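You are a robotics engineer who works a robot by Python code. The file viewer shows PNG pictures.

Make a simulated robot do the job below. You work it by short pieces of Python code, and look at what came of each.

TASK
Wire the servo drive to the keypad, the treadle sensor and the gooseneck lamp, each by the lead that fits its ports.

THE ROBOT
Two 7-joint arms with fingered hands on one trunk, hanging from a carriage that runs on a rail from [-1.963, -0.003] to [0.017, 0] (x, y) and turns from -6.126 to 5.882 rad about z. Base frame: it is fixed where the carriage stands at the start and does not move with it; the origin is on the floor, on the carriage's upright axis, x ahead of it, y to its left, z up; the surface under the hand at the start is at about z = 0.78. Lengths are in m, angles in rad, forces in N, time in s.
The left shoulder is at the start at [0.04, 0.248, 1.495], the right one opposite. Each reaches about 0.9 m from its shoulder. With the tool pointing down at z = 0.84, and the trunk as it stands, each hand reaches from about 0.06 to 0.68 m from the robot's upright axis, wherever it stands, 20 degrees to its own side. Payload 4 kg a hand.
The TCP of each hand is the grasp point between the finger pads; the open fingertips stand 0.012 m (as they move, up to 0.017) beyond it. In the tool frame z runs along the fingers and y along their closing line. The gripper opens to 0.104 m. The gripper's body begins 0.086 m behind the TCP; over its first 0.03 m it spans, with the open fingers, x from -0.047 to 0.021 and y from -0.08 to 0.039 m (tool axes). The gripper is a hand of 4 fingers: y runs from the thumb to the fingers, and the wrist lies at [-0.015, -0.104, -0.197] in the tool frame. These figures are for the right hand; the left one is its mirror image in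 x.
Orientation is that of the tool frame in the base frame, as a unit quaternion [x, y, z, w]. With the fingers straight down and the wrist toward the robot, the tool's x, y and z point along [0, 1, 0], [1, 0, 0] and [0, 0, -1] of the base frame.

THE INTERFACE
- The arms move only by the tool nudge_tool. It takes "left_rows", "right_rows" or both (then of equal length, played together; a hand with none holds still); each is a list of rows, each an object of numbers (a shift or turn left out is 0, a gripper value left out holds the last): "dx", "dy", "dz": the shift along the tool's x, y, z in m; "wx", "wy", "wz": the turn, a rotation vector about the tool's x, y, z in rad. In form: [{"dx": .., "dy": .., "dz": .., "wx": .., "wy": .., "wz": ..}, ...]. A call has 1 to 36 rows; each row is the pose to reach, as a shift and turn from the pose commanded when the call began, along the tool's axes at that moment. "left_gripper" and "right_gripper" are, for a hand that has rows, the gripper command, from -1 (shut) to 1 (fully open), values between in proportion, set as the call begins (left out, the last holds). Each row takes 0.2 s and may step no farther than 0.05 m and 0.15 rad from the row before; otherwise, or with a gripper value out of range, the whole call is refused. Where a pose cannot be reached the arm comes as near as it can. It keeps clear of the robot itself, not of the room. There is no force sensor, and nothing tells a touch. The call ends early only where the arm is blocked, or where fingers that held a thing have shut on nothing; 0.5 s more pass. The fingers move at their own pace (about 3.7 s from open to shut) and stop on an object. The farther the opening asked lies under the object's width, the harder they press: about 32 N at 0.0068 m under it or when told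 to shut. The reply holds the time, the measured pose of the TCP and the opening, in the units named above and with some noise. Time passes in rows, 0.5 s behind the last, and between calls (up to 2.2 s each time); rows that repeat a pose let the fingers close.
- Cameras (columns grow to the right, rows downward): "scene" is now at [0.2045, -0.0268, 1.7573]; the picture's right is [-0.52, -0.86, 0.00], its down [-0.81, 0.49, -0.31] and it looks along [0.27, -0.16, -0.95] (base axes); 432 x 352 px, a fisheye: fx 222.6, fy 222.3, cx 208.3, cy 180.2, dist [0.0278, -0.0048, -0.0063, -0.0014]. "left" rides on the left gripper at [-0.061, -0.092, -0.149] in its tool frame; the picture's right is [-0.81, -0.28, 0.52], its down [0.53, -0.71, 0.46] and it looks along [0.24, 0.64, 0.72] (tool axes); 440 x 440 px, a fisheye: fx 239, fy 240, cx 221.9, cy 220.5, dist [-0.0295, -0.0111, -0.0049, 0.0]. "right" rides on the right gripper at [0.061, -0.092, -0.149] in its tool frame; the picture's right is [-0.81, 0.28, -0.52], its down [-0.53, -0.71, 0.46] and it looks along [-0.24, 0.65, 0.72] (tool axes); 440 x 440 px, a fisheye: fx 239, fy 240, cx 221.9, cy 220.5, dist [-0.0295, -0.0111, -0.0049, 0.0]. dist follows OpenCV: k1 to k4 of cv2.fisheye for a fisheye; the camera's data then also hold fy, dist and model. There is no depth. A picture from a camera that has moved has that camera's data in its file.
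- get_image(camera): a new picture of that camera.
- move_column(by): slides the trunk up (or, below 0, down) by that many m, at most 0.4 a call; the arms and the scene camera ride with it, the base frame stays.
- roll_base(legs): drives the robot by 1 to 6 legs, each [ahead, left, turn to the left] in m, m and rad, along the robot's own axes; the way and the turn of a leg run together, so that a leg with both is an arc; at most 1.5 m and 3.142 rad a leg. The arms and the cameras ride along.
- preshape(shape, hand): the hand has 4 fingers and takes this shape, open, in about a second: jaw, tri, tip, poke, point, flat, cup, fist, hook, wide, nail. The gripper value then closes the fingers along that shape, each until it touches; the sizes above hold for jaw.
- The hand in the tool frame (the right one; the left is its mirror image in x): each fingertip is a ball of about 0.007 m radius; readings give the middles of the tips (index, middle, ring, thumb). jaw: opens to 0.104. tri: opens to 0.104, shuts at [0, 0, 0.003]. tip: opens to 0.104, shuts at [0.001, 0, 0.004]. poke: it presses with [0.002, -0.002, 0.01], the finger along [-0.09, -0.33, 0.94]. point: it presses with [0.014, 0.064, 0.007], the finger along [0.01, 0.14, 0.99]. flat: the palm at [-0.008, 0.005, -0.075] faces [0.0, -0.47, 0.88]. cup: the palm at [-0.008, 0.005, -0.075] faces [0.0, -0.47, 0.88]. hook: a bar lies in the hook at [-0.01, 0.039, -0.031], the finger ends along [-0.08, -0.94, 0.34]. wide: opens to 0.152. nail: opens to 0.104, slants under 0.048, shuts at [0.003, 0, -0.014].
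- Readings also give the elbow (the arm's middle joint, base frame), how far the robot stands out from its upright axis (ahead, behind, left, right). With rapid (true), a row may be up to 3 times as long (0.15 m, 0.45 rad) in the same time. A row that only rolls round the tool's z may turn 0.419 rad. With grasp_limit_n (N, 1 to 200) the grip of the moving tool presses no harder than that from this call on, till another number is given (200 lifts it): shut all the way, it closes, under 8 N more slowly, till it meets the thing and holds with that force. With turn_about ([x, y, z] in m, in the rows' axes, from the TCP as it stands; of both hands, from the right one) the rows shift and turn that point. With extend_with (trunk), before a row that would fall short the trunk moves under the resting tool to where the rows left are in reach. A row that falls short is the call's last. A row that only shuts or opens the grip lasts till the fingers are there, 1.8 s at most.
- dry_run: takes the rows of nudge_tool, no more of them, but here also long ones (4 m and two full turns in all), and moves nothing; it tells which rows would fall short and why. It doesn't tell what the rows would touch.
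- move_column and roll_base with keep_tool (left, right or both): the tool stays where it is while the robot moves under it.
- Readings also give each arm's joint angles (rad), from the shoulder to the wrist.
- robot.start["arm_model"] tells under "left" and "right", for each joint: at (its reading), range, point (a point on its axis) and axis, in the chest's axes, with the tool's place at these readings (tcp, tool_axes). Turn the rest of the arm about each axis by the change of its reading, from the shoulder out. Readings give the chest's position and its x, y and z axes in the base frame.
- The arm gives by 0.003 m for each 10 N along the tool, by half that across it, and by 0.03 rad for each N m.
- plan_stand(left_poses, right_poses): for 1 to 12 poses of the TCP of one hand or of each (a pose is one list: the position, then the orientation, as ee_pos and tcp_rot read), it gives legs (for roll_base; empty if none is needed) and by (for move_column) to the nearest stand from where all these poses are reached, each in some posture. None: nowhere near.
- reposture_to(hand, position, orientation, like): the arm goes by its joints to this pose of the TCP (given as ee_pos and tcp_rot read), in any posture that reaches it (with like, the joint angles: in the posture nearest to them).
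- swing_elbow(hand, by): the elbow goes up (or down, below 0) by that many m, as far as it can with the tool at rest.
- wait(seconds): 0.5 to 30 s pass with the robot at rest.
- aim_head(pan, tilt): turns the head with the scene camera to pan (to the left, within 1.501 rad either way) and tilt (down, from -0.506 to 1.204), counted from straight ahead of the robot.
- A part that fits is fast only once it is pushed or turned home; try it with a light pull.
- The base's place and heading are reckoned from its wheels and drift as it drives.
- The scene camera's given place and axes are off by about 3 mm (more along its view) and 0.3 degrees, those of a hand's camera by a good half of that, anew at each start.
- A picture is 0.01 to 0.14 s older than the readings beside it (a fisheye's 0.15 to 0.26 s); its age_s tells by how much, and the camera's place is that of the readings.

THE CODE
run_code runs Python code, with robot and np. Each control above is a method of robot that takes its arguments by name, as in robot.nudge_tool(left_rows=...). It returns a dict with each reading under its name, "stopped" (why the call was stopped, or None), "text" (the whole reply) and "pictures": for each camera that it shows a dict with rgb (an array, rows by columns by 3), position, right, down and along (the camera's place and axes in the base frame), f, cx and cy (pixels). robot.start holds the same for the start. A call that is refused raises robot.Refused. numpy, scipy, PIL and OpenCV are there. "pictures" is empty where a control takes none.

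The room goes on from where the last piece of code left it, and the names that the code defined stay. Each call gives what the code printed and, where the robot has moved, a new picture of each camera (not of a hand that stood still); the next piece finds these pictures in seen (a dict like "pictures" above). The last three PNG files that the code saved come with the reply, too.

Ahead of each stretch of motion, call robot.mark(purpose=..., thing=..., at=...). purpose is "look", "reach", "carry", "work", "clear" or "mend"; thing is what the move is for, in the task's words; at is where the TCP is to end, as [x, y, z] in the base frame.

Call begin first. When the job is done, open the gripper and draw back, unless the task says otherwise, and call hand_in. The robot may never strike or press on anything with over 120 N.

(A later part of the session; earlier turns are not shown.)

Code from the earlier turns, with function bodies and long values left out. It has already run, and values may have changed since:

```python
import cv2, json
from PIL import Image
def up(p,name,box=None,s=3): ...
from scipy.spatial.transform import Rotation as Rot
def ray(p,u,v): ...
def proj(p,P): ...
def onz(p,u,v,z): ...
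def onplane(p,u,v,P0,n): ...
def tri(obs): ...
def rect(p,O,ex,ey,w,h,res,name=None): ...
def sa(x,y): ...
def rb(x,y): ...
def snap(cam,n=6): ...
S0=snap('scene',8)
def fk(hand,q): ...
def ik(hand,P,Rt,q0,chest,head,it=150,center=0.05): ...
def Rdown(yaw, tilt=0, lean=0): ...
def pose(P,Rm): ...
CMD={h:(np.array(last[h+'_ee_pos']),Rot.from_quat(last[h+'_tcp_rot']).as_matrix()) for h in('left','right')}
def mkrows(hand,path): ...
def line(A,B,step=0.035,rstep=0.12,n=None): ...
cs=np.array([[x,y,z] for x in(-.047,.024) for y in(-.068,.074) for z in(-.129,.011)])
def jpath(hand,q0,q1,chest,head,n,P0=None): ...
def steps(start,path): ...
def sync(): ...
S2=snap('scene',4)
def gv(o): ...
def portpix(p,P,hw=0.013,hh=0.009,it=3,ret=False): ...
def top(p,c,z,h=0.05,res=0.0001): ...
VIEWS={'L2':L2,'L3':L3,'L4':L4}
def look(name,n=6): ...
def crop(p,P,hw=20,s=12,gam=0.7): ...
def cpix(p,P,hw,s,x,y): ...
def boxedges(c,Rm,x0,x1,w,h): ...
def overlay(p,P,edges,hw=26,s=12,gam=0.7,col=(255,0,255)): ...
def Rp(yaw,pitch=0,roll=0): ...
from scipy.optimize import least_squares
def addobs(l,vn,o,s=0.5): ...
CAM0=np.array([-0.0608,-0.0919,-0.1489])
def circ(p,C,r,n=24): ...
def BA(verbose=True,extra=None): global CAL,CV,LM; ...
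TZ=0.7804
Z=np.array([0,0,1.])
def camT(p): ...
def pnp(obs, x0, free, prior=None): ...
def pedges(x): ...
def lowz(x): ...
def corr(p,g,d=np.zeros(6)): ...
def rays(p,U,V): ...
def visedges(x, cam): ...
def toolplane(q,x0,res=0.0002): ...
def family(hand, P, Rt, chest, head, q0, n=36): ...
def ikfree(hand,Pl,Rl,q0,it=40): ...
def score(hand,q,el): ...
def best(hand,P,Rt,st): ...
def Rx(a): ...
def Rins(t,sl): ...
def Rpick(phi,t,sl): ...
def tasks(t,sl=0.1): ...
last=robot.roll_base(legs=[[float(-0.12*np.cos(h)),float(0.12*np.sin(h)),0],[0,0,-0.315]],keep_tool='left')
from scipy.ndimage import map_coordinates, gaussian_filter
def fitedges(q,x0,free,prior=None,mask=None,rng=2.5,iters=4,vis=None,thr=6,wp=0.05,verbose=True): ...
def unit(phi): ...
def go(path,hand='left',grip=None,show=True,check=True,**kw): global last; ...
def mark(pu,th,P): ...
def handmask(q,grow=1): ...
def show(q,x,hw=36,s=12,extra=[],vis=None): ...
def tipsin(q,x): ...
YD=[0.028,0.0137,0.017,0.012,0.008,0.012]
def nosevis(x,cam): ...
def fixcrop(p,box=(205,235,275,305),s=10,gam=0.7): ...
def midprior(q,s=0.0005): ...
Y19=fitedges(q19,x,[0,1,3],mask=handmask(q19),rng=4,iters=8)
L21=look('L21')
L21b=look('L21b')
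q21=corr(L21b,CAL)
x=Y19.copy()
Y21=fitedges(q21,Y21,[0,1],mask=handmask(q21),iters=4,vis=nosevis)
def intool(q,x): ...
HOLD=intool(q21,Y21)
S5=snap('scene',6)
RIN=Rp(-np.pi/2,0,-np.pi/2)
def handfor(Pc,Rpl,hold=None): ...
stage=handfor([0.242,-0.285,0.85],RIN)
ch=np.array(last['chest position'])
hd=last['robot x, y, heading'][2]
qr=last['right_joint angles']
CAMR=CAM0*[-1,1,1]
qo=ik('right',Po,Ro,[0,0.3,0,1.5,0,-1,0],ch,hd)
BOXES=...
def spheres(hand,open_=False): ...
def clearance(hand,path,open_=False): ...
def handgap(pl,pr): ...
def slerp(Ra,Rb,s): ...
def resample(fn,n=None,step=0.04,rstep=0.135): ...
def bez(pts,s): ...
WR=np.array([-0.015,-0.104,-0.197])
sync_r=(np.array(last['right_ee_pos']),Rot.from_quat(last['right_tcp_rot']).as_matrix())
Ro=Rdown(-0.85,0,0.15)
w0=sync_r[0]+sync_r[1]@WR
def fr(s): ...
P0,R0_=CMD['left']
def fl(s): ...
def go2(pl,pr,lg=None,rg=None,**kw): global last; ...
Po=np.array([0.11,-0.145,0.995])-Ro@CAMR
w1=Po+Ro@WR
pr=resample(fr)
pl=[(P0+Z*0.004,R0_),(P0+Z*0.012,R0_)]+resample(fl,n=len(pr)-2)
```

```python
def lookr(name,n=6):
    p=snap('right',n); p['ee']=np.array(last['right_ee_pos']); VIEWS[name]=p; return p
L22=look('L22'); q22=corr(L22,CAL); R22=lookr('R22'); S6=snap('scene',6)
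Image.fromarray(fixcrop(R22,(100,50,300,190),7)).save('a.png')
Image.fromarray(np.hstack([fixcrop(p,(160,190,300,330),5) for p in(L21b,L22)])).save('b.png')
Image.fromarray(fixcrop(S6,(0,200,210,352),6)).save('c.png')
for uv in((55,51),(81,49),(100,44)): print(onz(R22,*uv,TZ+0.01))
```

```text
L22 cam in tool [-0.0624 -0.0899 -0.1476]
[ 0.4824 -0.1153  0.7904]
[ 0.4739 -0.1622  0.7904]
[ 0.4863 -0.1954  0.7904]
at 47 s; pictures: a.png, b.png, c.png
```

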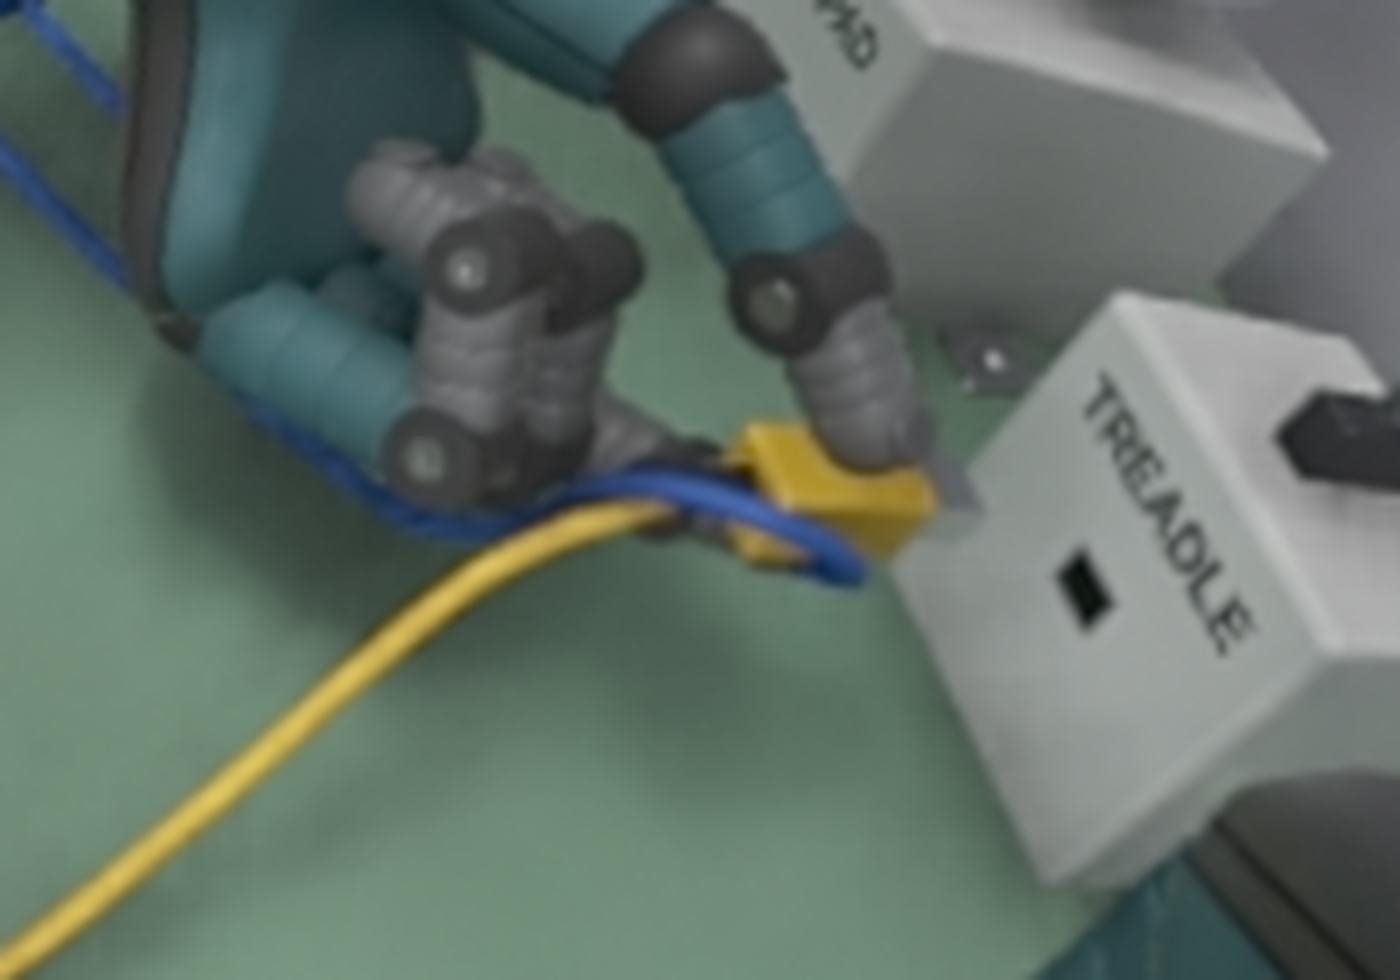

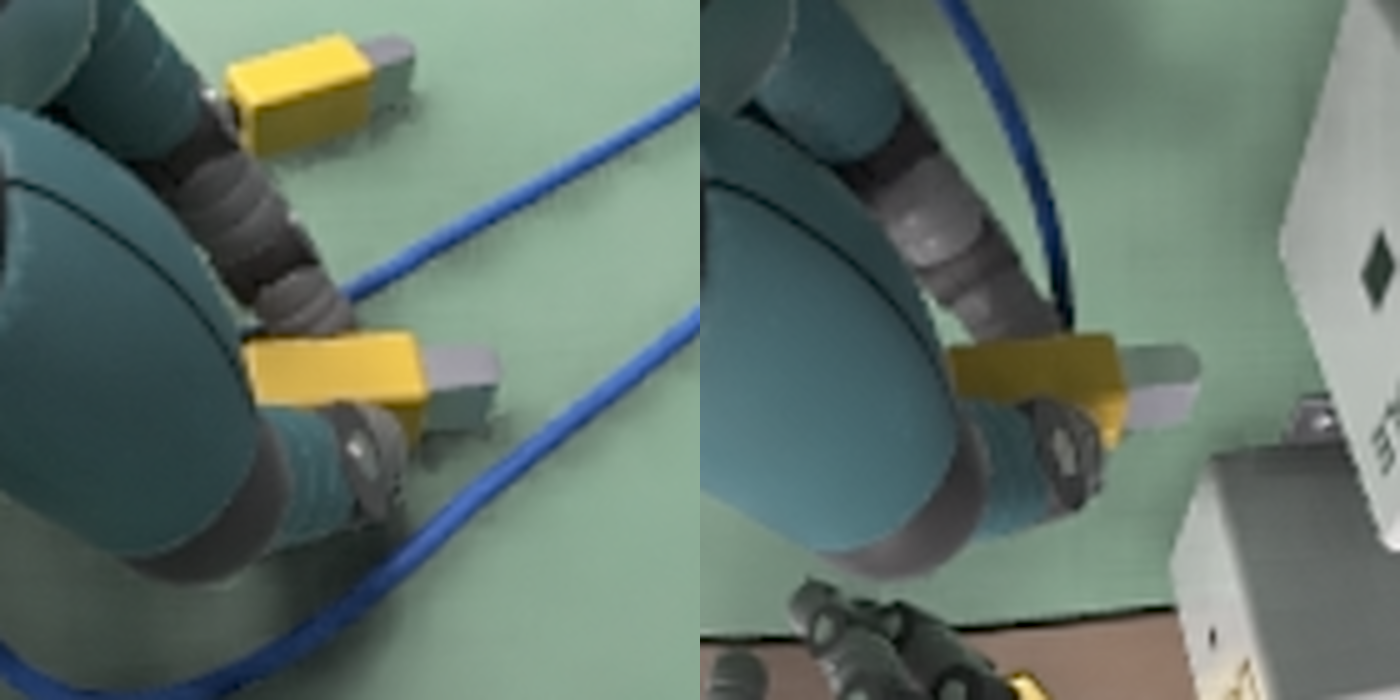

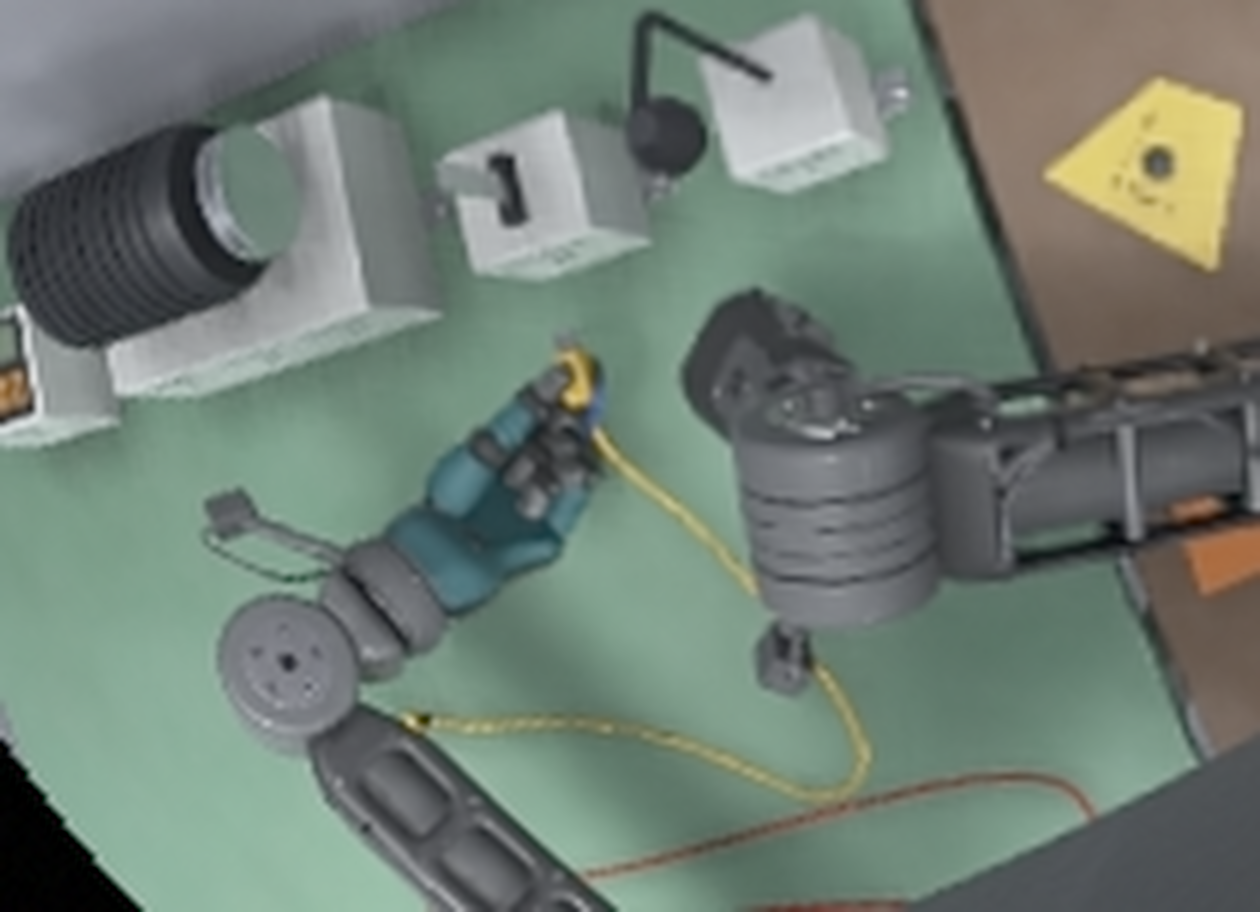

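```python
def plugnow(q,dims,hold=None):
    hp,hR=hold or HOLD; Rm=q['Rt']@hR
    return np.r_[q['T']+q['Rt']@hp,Rot.from_matrix(Rm).as_euler('ZYX'),dims]
x=plugnow(q22,YD); print(x)
Y22=fitedges(q22,x,[1,2],mask=handmask(q22),vis=nosevis)
Tl=portpix(q22,onplane(q22,296,243,[0,-0.353,0],np.array([0,1.,0]))); Tr=portpix(R22,onplane(R22,255,134,[0,-0.353,0],np.array([0,1.,0])))
PT,e=tri([Tl,Tr]); print('port',PT,e,portpix(q22,PT,ret=True),portpix(R22,PT,ret=True))
print('dK in left',portpix(q22,onplane(q22,347,71,[0,-0.355,0],np.array([0,1.,0])),ret=True))
Image.fromarray(np.hstack([show(q22,Y22,30,12),overlay(R22,Y22[:3],visedges(Y22,R22['position'])+circ(R22,q22['T']+q22['Rt']@q22['tips'][3],0.007)+circ(R22,q22['T']+q22['Rt']@q22['tips'][0],0.007),30,12)])).save('a.png')
# the loop's apex seen by the right camera, drawn as a ray in the left picture
im=fixcrop(L22,(170,190,290,330),7).copy()
for uv,col in(((222.5,131.5),(255,0,255)),((196,118.5),(0,255,255)),((166,125),(255,255,0))):
    for z in np.arange(0.81,0.865,0.01):
        P=onz(R22,*uv,z); u=(proj(q22,P)-[170,190]+.5)*7; cv2.circle(im,tuple(u.astype(int)),3,col,-1); cv2.putText(im,'%.2f'%z,tuple((u+4).astype(int)),0,0.4,col)
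        if col==(255,0,255): print(P)
Image.fromarray(im).save('b.png')
```

```text
[ 0.2424 -0.2838  0.8489 -1.5709  0.0014 -1.5724  0.028   0.0137  0.017
  0.012   0.008   0.012 ]
n 37 rms px 0.34 [ 0.2424 -0.2845  0.8486 -1.5709  0.0014 -1.5724  0.028   0.0137  0.017
  0.012   0.008   0.012 ]
port [ 0.2386 -0.3542  0.8252] [array([0.4, 0.3]), array([-0.4,  0.1])] (array([ 0.2381, -0.3542,  0.8243]), (np.float64(0.014), np.float64(0.0098))) (array([ 0.2383, -0.3542,  0.8258]), (np.float64(0.013000000000000001), np.float64(0.009000000000000001)))
dK in left (array([ 0.3939, -0.355 ,  0.8238]), (np.float64(0.0158), np.float64(0.006200000000000001)))
[ 0.2536 -0.3217  0.81  ]
[ 0.2459 -0.3121  0.82  ]
[ 0.2382 -0.3024  0.83  ]
[ 0.2305 -0.2928  0.84  ]
[ 0.2228 -0.2831  0.85  ]
[ 0.2151 -0.2735  0.86  ]
at 47 s; pictures: a.png, b.png
```

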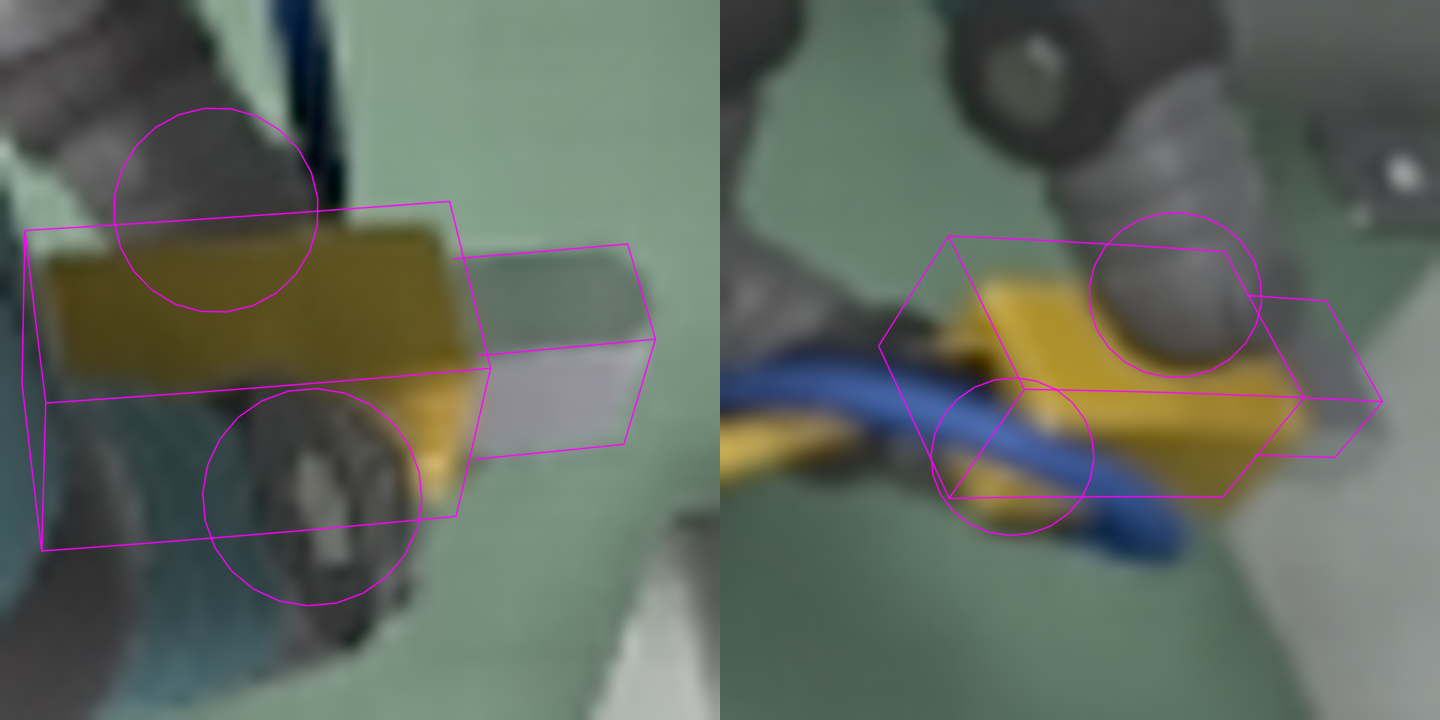

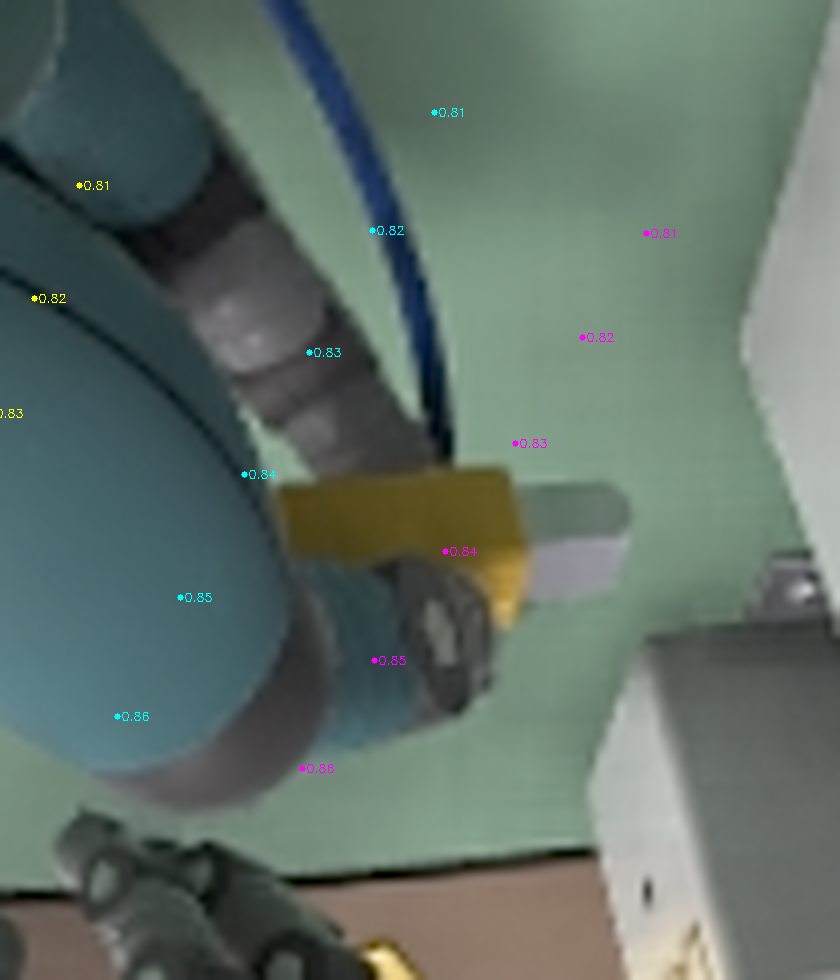

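```python
RB=0.0013
def samples(x,cam,use=None):
    # list of edge descriptors: (box, axis, s1, s2, t)
    out=[]
    for bx in(0,1):
        for a in range(3):
            for s1 in(-1,1):
                for s2 in(-1,1):
                    n=(12 if bx==0 else 6) if a==0 else 5
                    for t in (np.arange(n)+0.5)/n*1.6-0.8: out.append((bx,a,s1,s2,t))
    return np.array(out)
def edgepts(x,cam,D):
    Rm=Rp(*x[3:6]); o=Rm.T@(cam-x[:3]); n=len(D); ix=np.arange(n)
    bx=D[:,0].astype(int); a=D[:,1].astype(int); b=(a+1)%3; c_=(a+2)%3
    ctr=np.array([[0,0,0],[x[6]/2+x[9]/2,0,0]])[bx]; hf=np.array([x[6:9],x[9:12]])[bx]/2; r=np.array([RB,0.0002])[bx]
    e=np.zeros((n,3));e[ix,a]=1; n1=np.zeros((n,3));n1[ix,b]=D[:,2]; n2=np.zeros((n,3));n2[ix,c_]=D[:,3]
    P=ctr+e*hf*D[:,4:5]+(n1+n2)*(hf-r[:,None])
    v=o-P; v1=(v*n1).sum(1); v2=(v*n2).sum(1)
    sil=(v1>0)!=(v2>0); ns=np.cross(e,v); ns/=np.linalg.norm(ns,axis=1)[:,None]; ns*=np.sign((ns*(n1+n2)).sum(1))[:,None]
    P=P+r[:,None]*np.where(sil[:,None],ns,(n1+n2)/2**.5)
    ok=(v1>0)|(v2>0)
    for k in(0,1):
        lo=np.array([[0,0,0],[x[6]/2+x[9]/2,0,0]])[k]-np.array([x[6:9],x[9:12]])[k]/2; hi=lo+np.array([x[6:9],x[9:12]])[k]
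        d=P-o; t1=(lo-o)/d; t2=(hi-o)/d; aa=np.minimum(t1,t2).max(1); bb=np.maximum(t1,t2).min(1)
        ok&=~((bx!=k)&(aa<bb)&(aa<1))
    return x[:3]+P@Rm.T,e@Rm.T,ok
def fitmulti(views,x0,free,prior=None,rng=2.5,iters=5,thr=5,wp=0.05,bodyw=0.6,ep=None,D=None):
    ep=ep or edgepts
    x=np.array(x0,float); x0=x.copy(); sc=np.array([1e-3]*3+[.05]*3+[1e-3]*6)[free]; D=samples(x,None) if D is None else D
    for it in range(iters):
        tg=[]
        for q,mask in views:
            img=np.asarray(q['rgb'],np.float32); P,e,ok=ep(x,q['position'],D)
            m=proj(q,P); d=proj(q,P+e*1e-3)-m; d/=np.linalg.norm(d,axis=1)[:,None]; nr=np.c_[-d[:,1],d[:,0]]
            r_=rng if it<iters-2 else min(rng,1.4); ss=np.arange(-r_-0.5,r_+0.51,0.1); prof=0
            for o in(-0.7,0,0.7):
                Q=m[:,None]+ss[None,:,None]*nr[:,None]+o*d[:,None]
                prof=prof+np.stack([map_coordinates(img[...,k],[Q[...,1],Q[...,0]],order=3,mode='nearest') for k in range(3)],-1)/3
            g=np.linalg.norm(prof[:,10:]-prof[:,:-10],axis=-1); s2=ss[5:-5]; k=g.argmax(1); st=g.max(1)
            ok=ok&(k>0)&(k<len(s2)-1)&(st>thr)
            if mask is not None: ok&=mask[np.round(m[:,1]).astype(int).clip(0,439),np.round(m[:,0]).astype(int).clip(0,439)]==0
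            w=np.clip(st/25,0,1)*np.where(D[:,0]==0,bodyw,1)
            tg.append((q,D[ok],(m+s2[k][:,None]*nr)[ok],nr[ok],w[ok]))
        def f(v):
            y=x0.copy(); y[free]+=v*sc
            r=np.concatenate([((proj(q,ep(y,q['position'],Dk)[0])-t)*nr).sum(1)*w/0.3 for q,Dk,t,nr,w in tg])
            return np.r_[np.sign(r)*np.sqrt(4.5*np.log1p(r**2/4.5)),prior(y) if prior else [],v*wp]
        s=least_squares(f,(x[free]-x0[free])/sc); x=x0.copy(); x[free]+=s.x*sc
    sd=np.sqrt(np.diag(np.linalg.inv(s.jac.T@s.jac)))*sc
    print('n',[len(t[1]) for t in tg],'cost',round(s.cost,1),x,'sd',sd)
    return x
def dots(q,x,hw=26,s=14,mask=None,extra=[],ctr=None,ep=None,D=None):
    ctr=x[:3]+Rp(*x[3:6])[:,0]*0.01 if ctr is None else ctr
    im=overlay(q,ctr,extra,hw,s,col=(0,255,255)); u,v=np.round(proj(q,ctr)).astype(int)
    P,e,ok=(ep or edgepts)(x,q['position'],samples(x,None) if D is None else D)
    for m in proj(q,P[ok]):
        if mask is not None and mask[int(round(m[1])),int(round(m[0]))]: continue
        cv2.circle(im,tuple(np.round(((m-[u-hw,v-hw]+.5)*s-.5)*8).astype(int)),12,(255,0,255),-1,cv2.LINE_AA,3)
    return im
def othermask(qr_,ql,off=np.zeros(3),blue=True):
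    m=np.zeros((440,440),np.uint8)
    for l,r in((ql['tips'][3],0.0085),(ql['tips'][3]+[0,-0.004,-0.01],0.0095),(ql['tips'][3]+[0,-0.008,-0.02],0.011)):
        cv2.fillConvexPoly(m,np.round(proj(qr_,np.array([e[0] for e in circ(qr_,ql['T']+ql['Rt']@l+off,r)]))).astype(np.int32),1)
    if blue:
        im=np.asarray(qr_['rgb'],np.float32); m|=cv2.dilate(((im[...,2]>im[...,0]*1.5)&(im[...,2]>im[...,1]*1.2)).astype(np.uint8),np.ones((5,5),np.uint8))
    return m
def anchor(q,P,uv):
    q=dict(q); d=ray(q,*uv); q['position']=np.array(P)-d*((np.array(P)-q['position'])@d); return q
ql=anchor(q22,PT,Tl[1:]); qr_=anchor(R22,PT,Tr[1:])
x=Y22.copy(); x[8]=0.016; x[:3]+=ray(ql,*proj(ql,x[:3]))*0.003
ml=handmask(q22); mr=othermask(qr_,q22,x[:3]-Y22[:3])
F22=fitmulti([(ql,ml),(qr_,mr)],x,[0,1,2])
F22=fitmulti([(ql,ml),(qr_,mr)],F22,list(range(12)),wp=0.5)
Image.fromarray(np.hstack([dots(ql,F22,mask=ml),dots(qr_,F22,mask=mr)])).save('a.png')
# the treadle box's face direction
Image.fromarray(np.hstack([rect(q,PT+[0.06,0,0.06],[-1,0,0],[0,0,-1],0.12,0.12,0.0002) for q in(ql,qr_)])).save('b.png')
```

```text
n [39, 45] cost 46.5 [ 0.2397 -0.2855  0.8471 -1.5709  0.0014 -1.5724  0.028   0.0137  0.016
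  0.012   0.008   0.012 ] sd [0.0001 0.0001 0.0001]
n [42, 44] cost 32.5 [ 0.2396 -0.2857  0.847  -1.541  -0.0253 -1.5214  0.0267  0.0136  0.0165
  0.0125  0.0079  0.0128] sd [0.0002 0.0001 0.0002 0.0098 0.0112 0.0189 0.0002 0.0005 0.0003 0.0002
 0.0002 0.0005]
at 47 s; pictures: a.png, b.png
```

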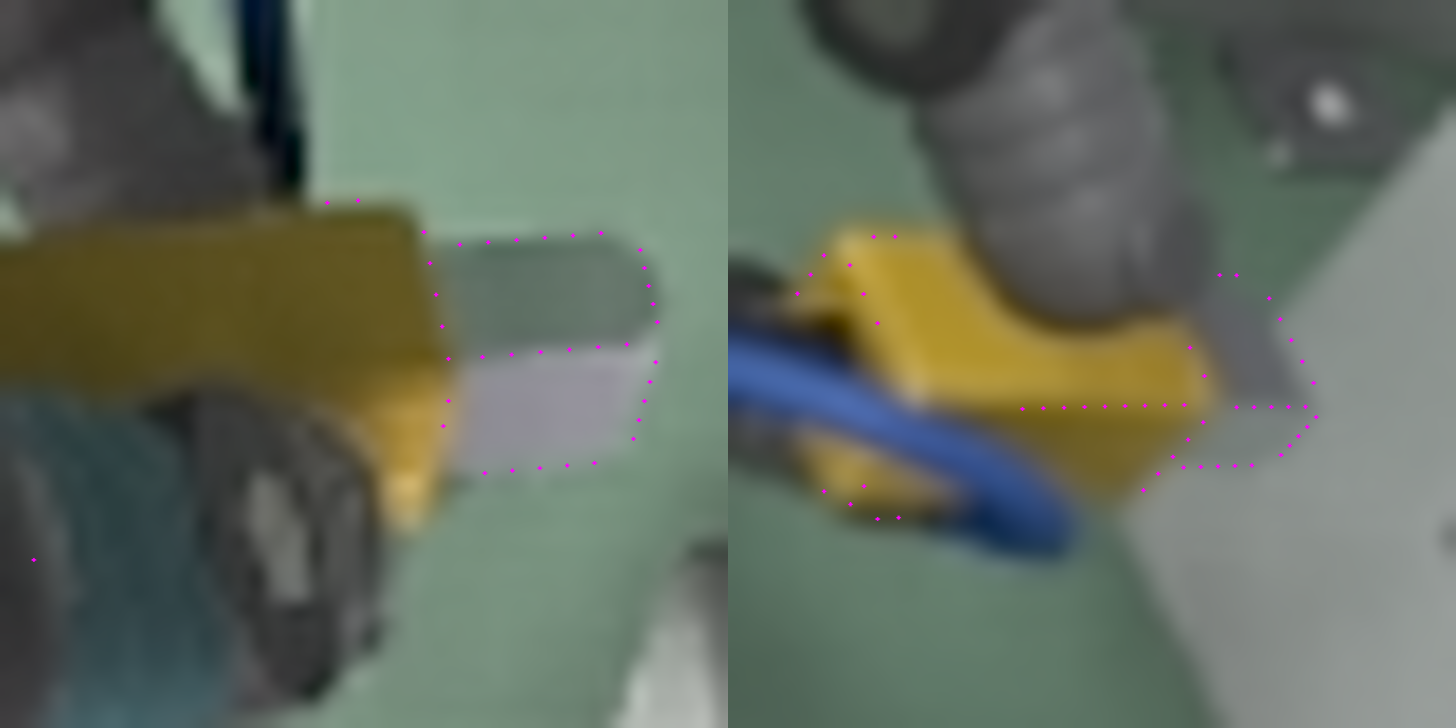

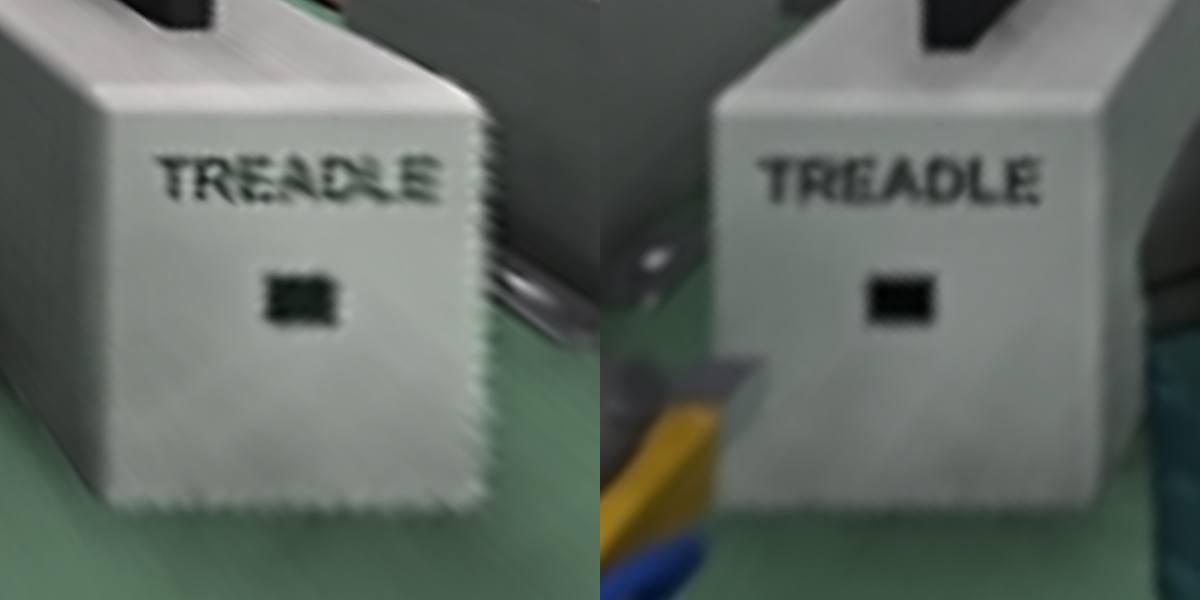

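```python
off=F22[:3]-plugnow(q22,YD)[:3]
for n,uv,xx in(('ring PIP cap',(100+425/7,50+457/7),0.035),('ring DIP cap',(100+467/7,50+270/7),0.034),('ring MCP',(100+185/7,50+320/7),0.038)):
    P=onplane(qr_,*uv,q22['T']+off+q22['Rt']@[xx,0,0],q22['Rt'][:,0]); print(n,q22['Rt'].T@(P-q22['T']-off),'height over plug',P[2]-F22[2])
YD=[0.027,0.0136,0.0163,0.0125,0.008,0.012]
def moveplug(xnow,Pc,Rpl):
    dR=Rpl@Rp(*xnow[3:6]).T; P,Rm=CMD['left']; lever=Rm@HOLD[0]
    return (P+lever+(np.array(Pc)-xnow[:3])-dR@lever,dR@Rm)
x=F22.copy(); x[3:6]=0.6*F22[3:6]+0.4*Y22[3:6]
tgt=moveplug(x,PT+[0,0.026+0.005,0],RIN); print(tgt[0],clearance('left',[tgt]))
A=CMD['left']
path=[(bez([A[0],tgt[0]+[0,0.015,0],tgt[0]],s),slerp(A[1],tgt[1],s)) for s in(0.3,0.6,0.85,1)]
mark('carry','yellow lead, near plug to the treadle sensor',tgt[0])
go(path)
```

```text
ring PIP cap [ 0.035   0.0155 -0.0399] height over plug -0.008195989659601
ring DIP cap [ 0.034  -0.0113 -0.051 ] height over plug 0.019860782793548415
ring MCP [ 0.038   0.0236 -0.0811] height over plug -0.009505736463241488
[ 0.244  -0.3225  0.8262] {'treadle': 0.018, 'lever': 0.037, 'table': 0.01}
t 48.7 stopped None pos [ 0.2438 -0.3202  0.8276] err mm [-0.2  2.3  1.4] rot err [ 0.0047 -0.0005 -0.0039] open 0.0113 
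 q [-0.349, 0.284, 0.424, 1.89, 1.176, -1.59, 1.834] elbow [0.223, 0.0964, 0.956] chest [-0.1189, -0.0006, 1.2545] tips [-0.0003, 0.0112, 0.0035] [-0.0002, -0.0121, 0.0028]
at 49 s; pictures: scene, left
```

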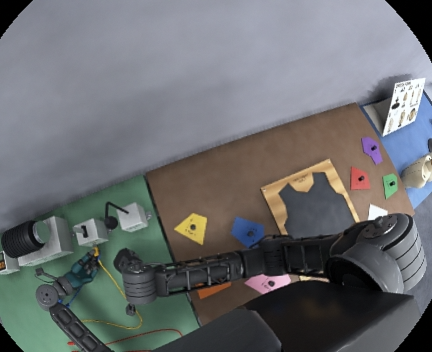

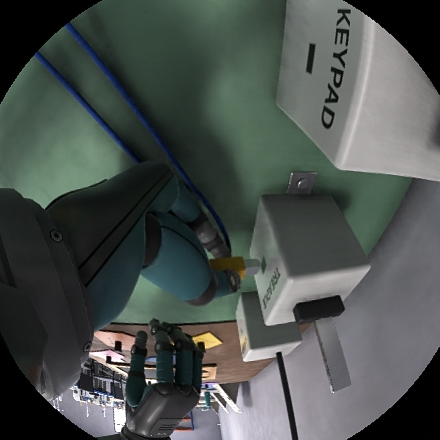

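```python
def regface(q,qref,P,hw=0.034,z0=0.016,z1=0.034,res=0.0002):
    # pixel of the port in q, found by matching the label above it against the reference view
    O=np.array(P)+[hw,0,z1]
    a=rect(qref,O,[-1,0,0],[0,0,-1],2*hw,z1-z0,res).astype(np.float32).mean(2)
    m=0.012
    b=rect(q,O+[m,0,m],[-1,0,0],[0,0,-1],2*hw+2*m,z1-z0+2*m,res).astype(np.float32).mean(2)
    r=cv2.matchTemplate(b,a,cv2.TM_CCOEFF_NORMED); j,i=np.unravel_index(r.argmax(),r.shape)
    return proj(q,np.array(P)+[m-i*res,0,m-j*res]),r.max()
def reanchor(q,qref,P,**k):
    for _ in range(3): uv,sc=regface(q,qref,P,**k); q=anchor(q,P,uv)
    print('label match',round(float(sc),3)); return q
REFL,REFR=ql,qr_
L23=look('L23'); q23=corr(L23,CAL); R23=lookr('R23')
ql=reanchor(q23,REFL,PT); qr_=reanchor(R23,REFR,PT)
print('shift',ql['position']-q23['position'],proj(qr_,PT),proj(REFR,PT))
x=np.r_[PT+[0,0.031,0],-np.pi/2,0,-np.pi/2,YD]
ml=handmask(q23); mr=othermask(qr_,q23,x[:3]-plugnow(q23,YD)[:3])
def portbox(P,w,h): 
    V=[np.array(P)+[a*w/2,0,b*h/2] for a,b in((1,1),(1,-1),(-1,-1),(-1,1),(1,1))]; return list(zip(V,V[1:]))
F=fitmulti([(ql,ml),(qr_,mr)],x,[0,1,2])
F23=fitmulti([(ql,ml),(qr_,mr)],F,list(range(6)),wp=1.0)
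def tipoff(x,P): return ((x[:3]+Rp(*x[3:6])[:,0]*(x[6]/2+x[9])-P)*1000).round(2)
print('tip-port mm',tipoff(F,PT),tipoff(F23,PT))
Image.fromarray(np.hstack([dots(ql,F23,mask=ml,extra=portbox(PT,.0135,.0095),ctr=PT+[0,.012,0]),dots(qr_,F23,mask=mr,extra=portbox(PT,.0135,.0095),ctr=PT+[0,.015,0])])).save('a.png')
```

```text
L23 cam in tool [-0.0614 -0.0899 -0.1487]
label match 0.875
label match 0.969
shift [ 0.0003 -0.0012  0.0002] [254.3466 133.7461] [254.3314 133.7326]
n [38, 37] cost 35.1 [ 0.2385 -0.3234  0.8261 -1.5708  0.     -1.5708  0.027   0.0136  0.0163
  0.0125  0.008   0.012 ] sd [0.0001 0.0001 0.0001]
n [38, 36] cost 30.4 [ 0.2388 -0.3233  0.8262 -1.5939  0.0112 -1.5552  0.027   0.0136  0.0163
  0.0125  0.008   0.012 ] sd [0.0002 0.0001 0.0002 0.0091 0.0103 0.0147]
tip-port mm [-0.08  4.84  0.96] [-0.4   4.93  0.72]
at 49 s; pictures: a.png
```

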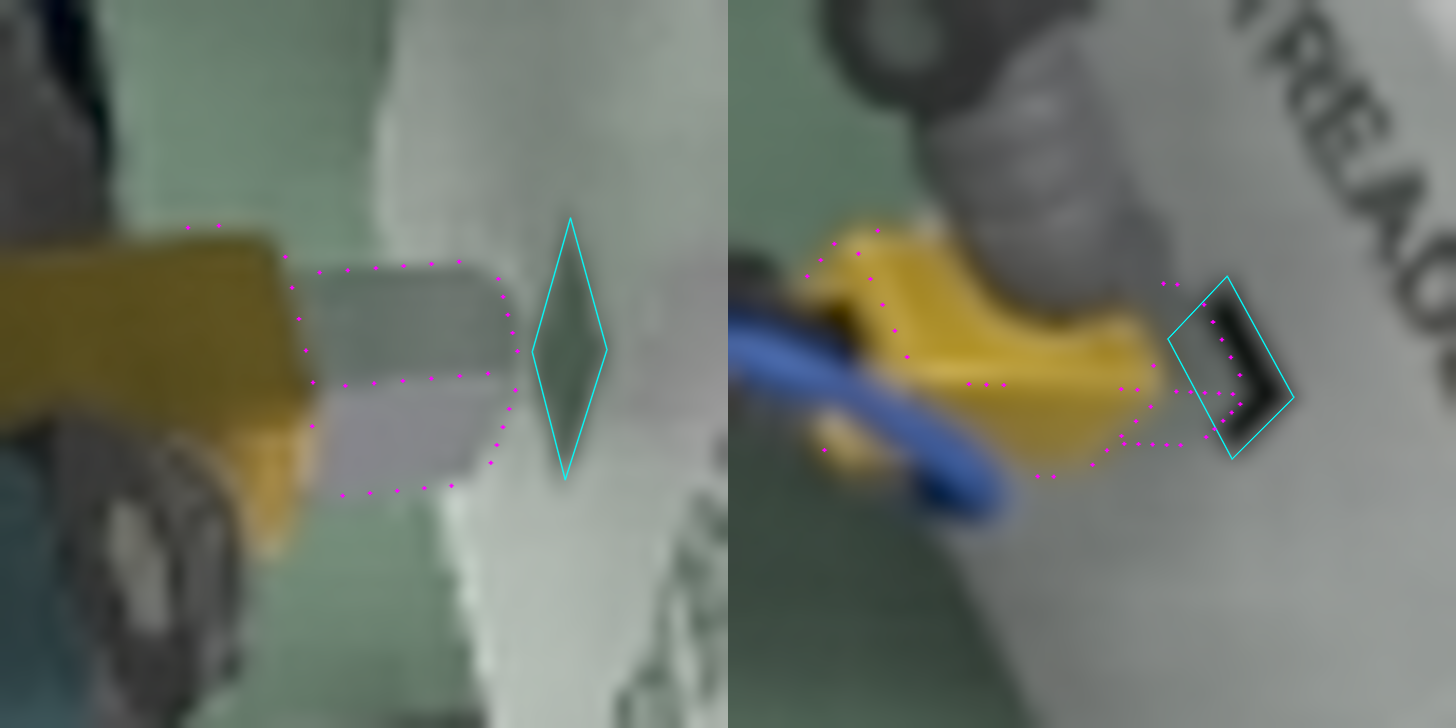

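```python
P,Rm=CMD['left']; PIN0=P+np.array([0.0002,-0.0049,-0.00085])   # TCP with the nose tip on the face
mark('work','yellow lead, plug into the treadle sensor',PIN0+[0,-0.0125,0])
go([(PIN0+[0,d,0],Rm) for d in(0.003,0,-0.003,-0.006)])
def check(name,P,dims,depth,free=[0,1,2],ps=(.0135,.0095),RPL=None,**k):
    global ql,qr_,F
    p=look('L'+name); q=corr(p,CAL); r=lookr('R'+name)
    ql=reanchor(q,REFL,P,**k); qr_=reanchor(r,REFR,P,**k)
    x=np.r_[np.array(P)+[0,dims[0]/2+dims[3]-depth,0],-np.pi/2,0,-np.pi/2,dims]
    ml=handmask(q); mr=othermask(qr_,q,x[:3]-plugnow(q,dims)[:3],blue=BLUEMASK)
    def ep(y,cam,D):
        Pp,e,ok=edgepts(y,cam,D); return Pp,e,ok&(Pp[:,1]>P[1]+0.0015)
    F=fitmulti([(ql,ml),(qr_,mr)],x,[0,1,2],ep=ep)
    F2=fitmulti([(ql,ml),(qr_,mr)],F,list(range(6)),wp=1.0,ep=ep)
    print('tip-port mm',tipoff(F,P),tipoff(F2,P),'TCP by label',((ql['position']-q['position']+q['T']-CMD['left'][0])*1000).round(1))
    Image.fromarray(np.hstack([dots(ql,F2,mask=ml,extra=portbox(P,*ps),ctr=P+[0,.012,0],ep=ep),dots(qr_,F2,mask=mr,extra=portbox(P,*ps),ctr=P+[0,.015,0],ep=ep)])).save('a.png')
    return F,F2
BLUEMASK=True
check('24',PT,YD,0.006);
```

```text
t 50.1 stopped None pos [ 0.2453 -0.3303  0.8248] err mm [ 1.1  3.1 -0.5] rot err [ 0.0078 -0.0007 -0.0026] open 0.0109 
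 q [-0.316, 0.291, 0.408, 1.862, 1.168, -1.587, 1.838] elbow [0.2227, 0.0898, 0.954] chest [-0.1183, -0.0002, 1.2543] tips [-0.0003, 0.0112, 0.0035] [0.0007, -0.0115, 0.0025]
L24 cam in tool [-0.0612 -0.0903 -0.1489]
label match 0.772
label match 0.912
n [22, 23] cost 16.4 [ 0.2395 -0.331   0.8255 -1.5708  0.     -1.5708  0.027   0.0136  0.0163
  0.0125  0.008   0.012 ] sd [0.0001 0.0002 0.0001]
n [24, 23] cost 20.3 [ 0.2405 -0.3312  0.8253 -1.5195 -0.0862 -1.5448  0.027   0.0136  0.0163
  0.0125  0.008   0.012 ] sd [0.0002 0.0001 0.0002 0.0109 0.0105 0.0144]
tip-port mm [ 0.87 -2.75  0.36] [ 3.23 -2.85  2.36] TCP by label [ 1.   2.6 -1. ]
at 50 s; pictures: scene, left, a.png
```

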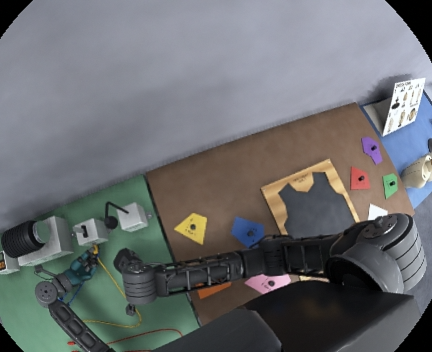

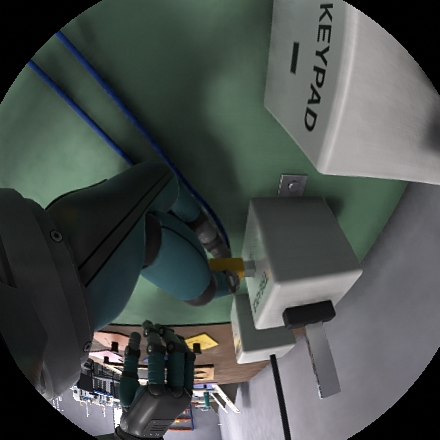

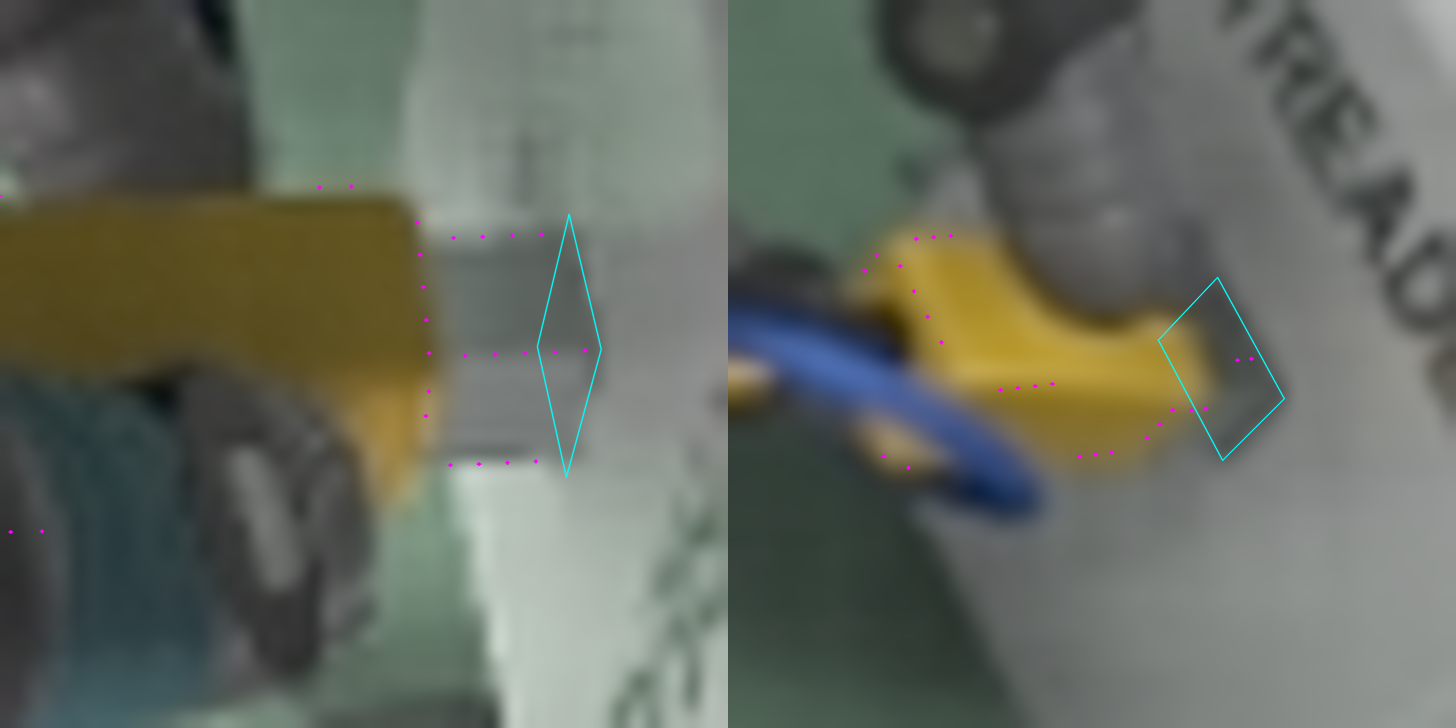

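```python
L24b=look('L24b'); R24b=lookr('R24b')
Image.fromarray(np.vstack([np.hstack([fixcrop(VIEWS[n],(195,230,280,305),6) for n in('L23','L24','L24b')]),np.hstack([fixcrop(VIEWS[n],(195,95,280,160),6,0.55) for n in('R23','R24','R24b')])])).save('b.png')
def ep(y,cam,D):
    Pp,e,ok=edgepts(y,cam,D); return Pp,e,ok&(Pp[:,1]>PT[1])
x=np.r_[PT+[0,0.026-0.0028,0],-np.pi/2,0,-np.pi/2,YD]
Image.fromarray(np.hstack([dots(ql,x,ctr=PT+[0,.012,0],ep=ep),dots(qr_,x,ctr=PT+[0,.015,0],ep=ep)])).save('a.png')
Image.fromarray(np.hstack([rect(q,PT+[0.05,0,0.05],[-1,0,0],[0,0,-1],0.1,0.1,0.0002) for q in(REFL,reanchor(q23,REFL,PT),ql)])).save('c.png')
```

```text
L24b cam in tool [-0.0612 -0.0903 -0.1489]
label match 0.875
at 50 s; pictures: b.png, a.png, c.png
```

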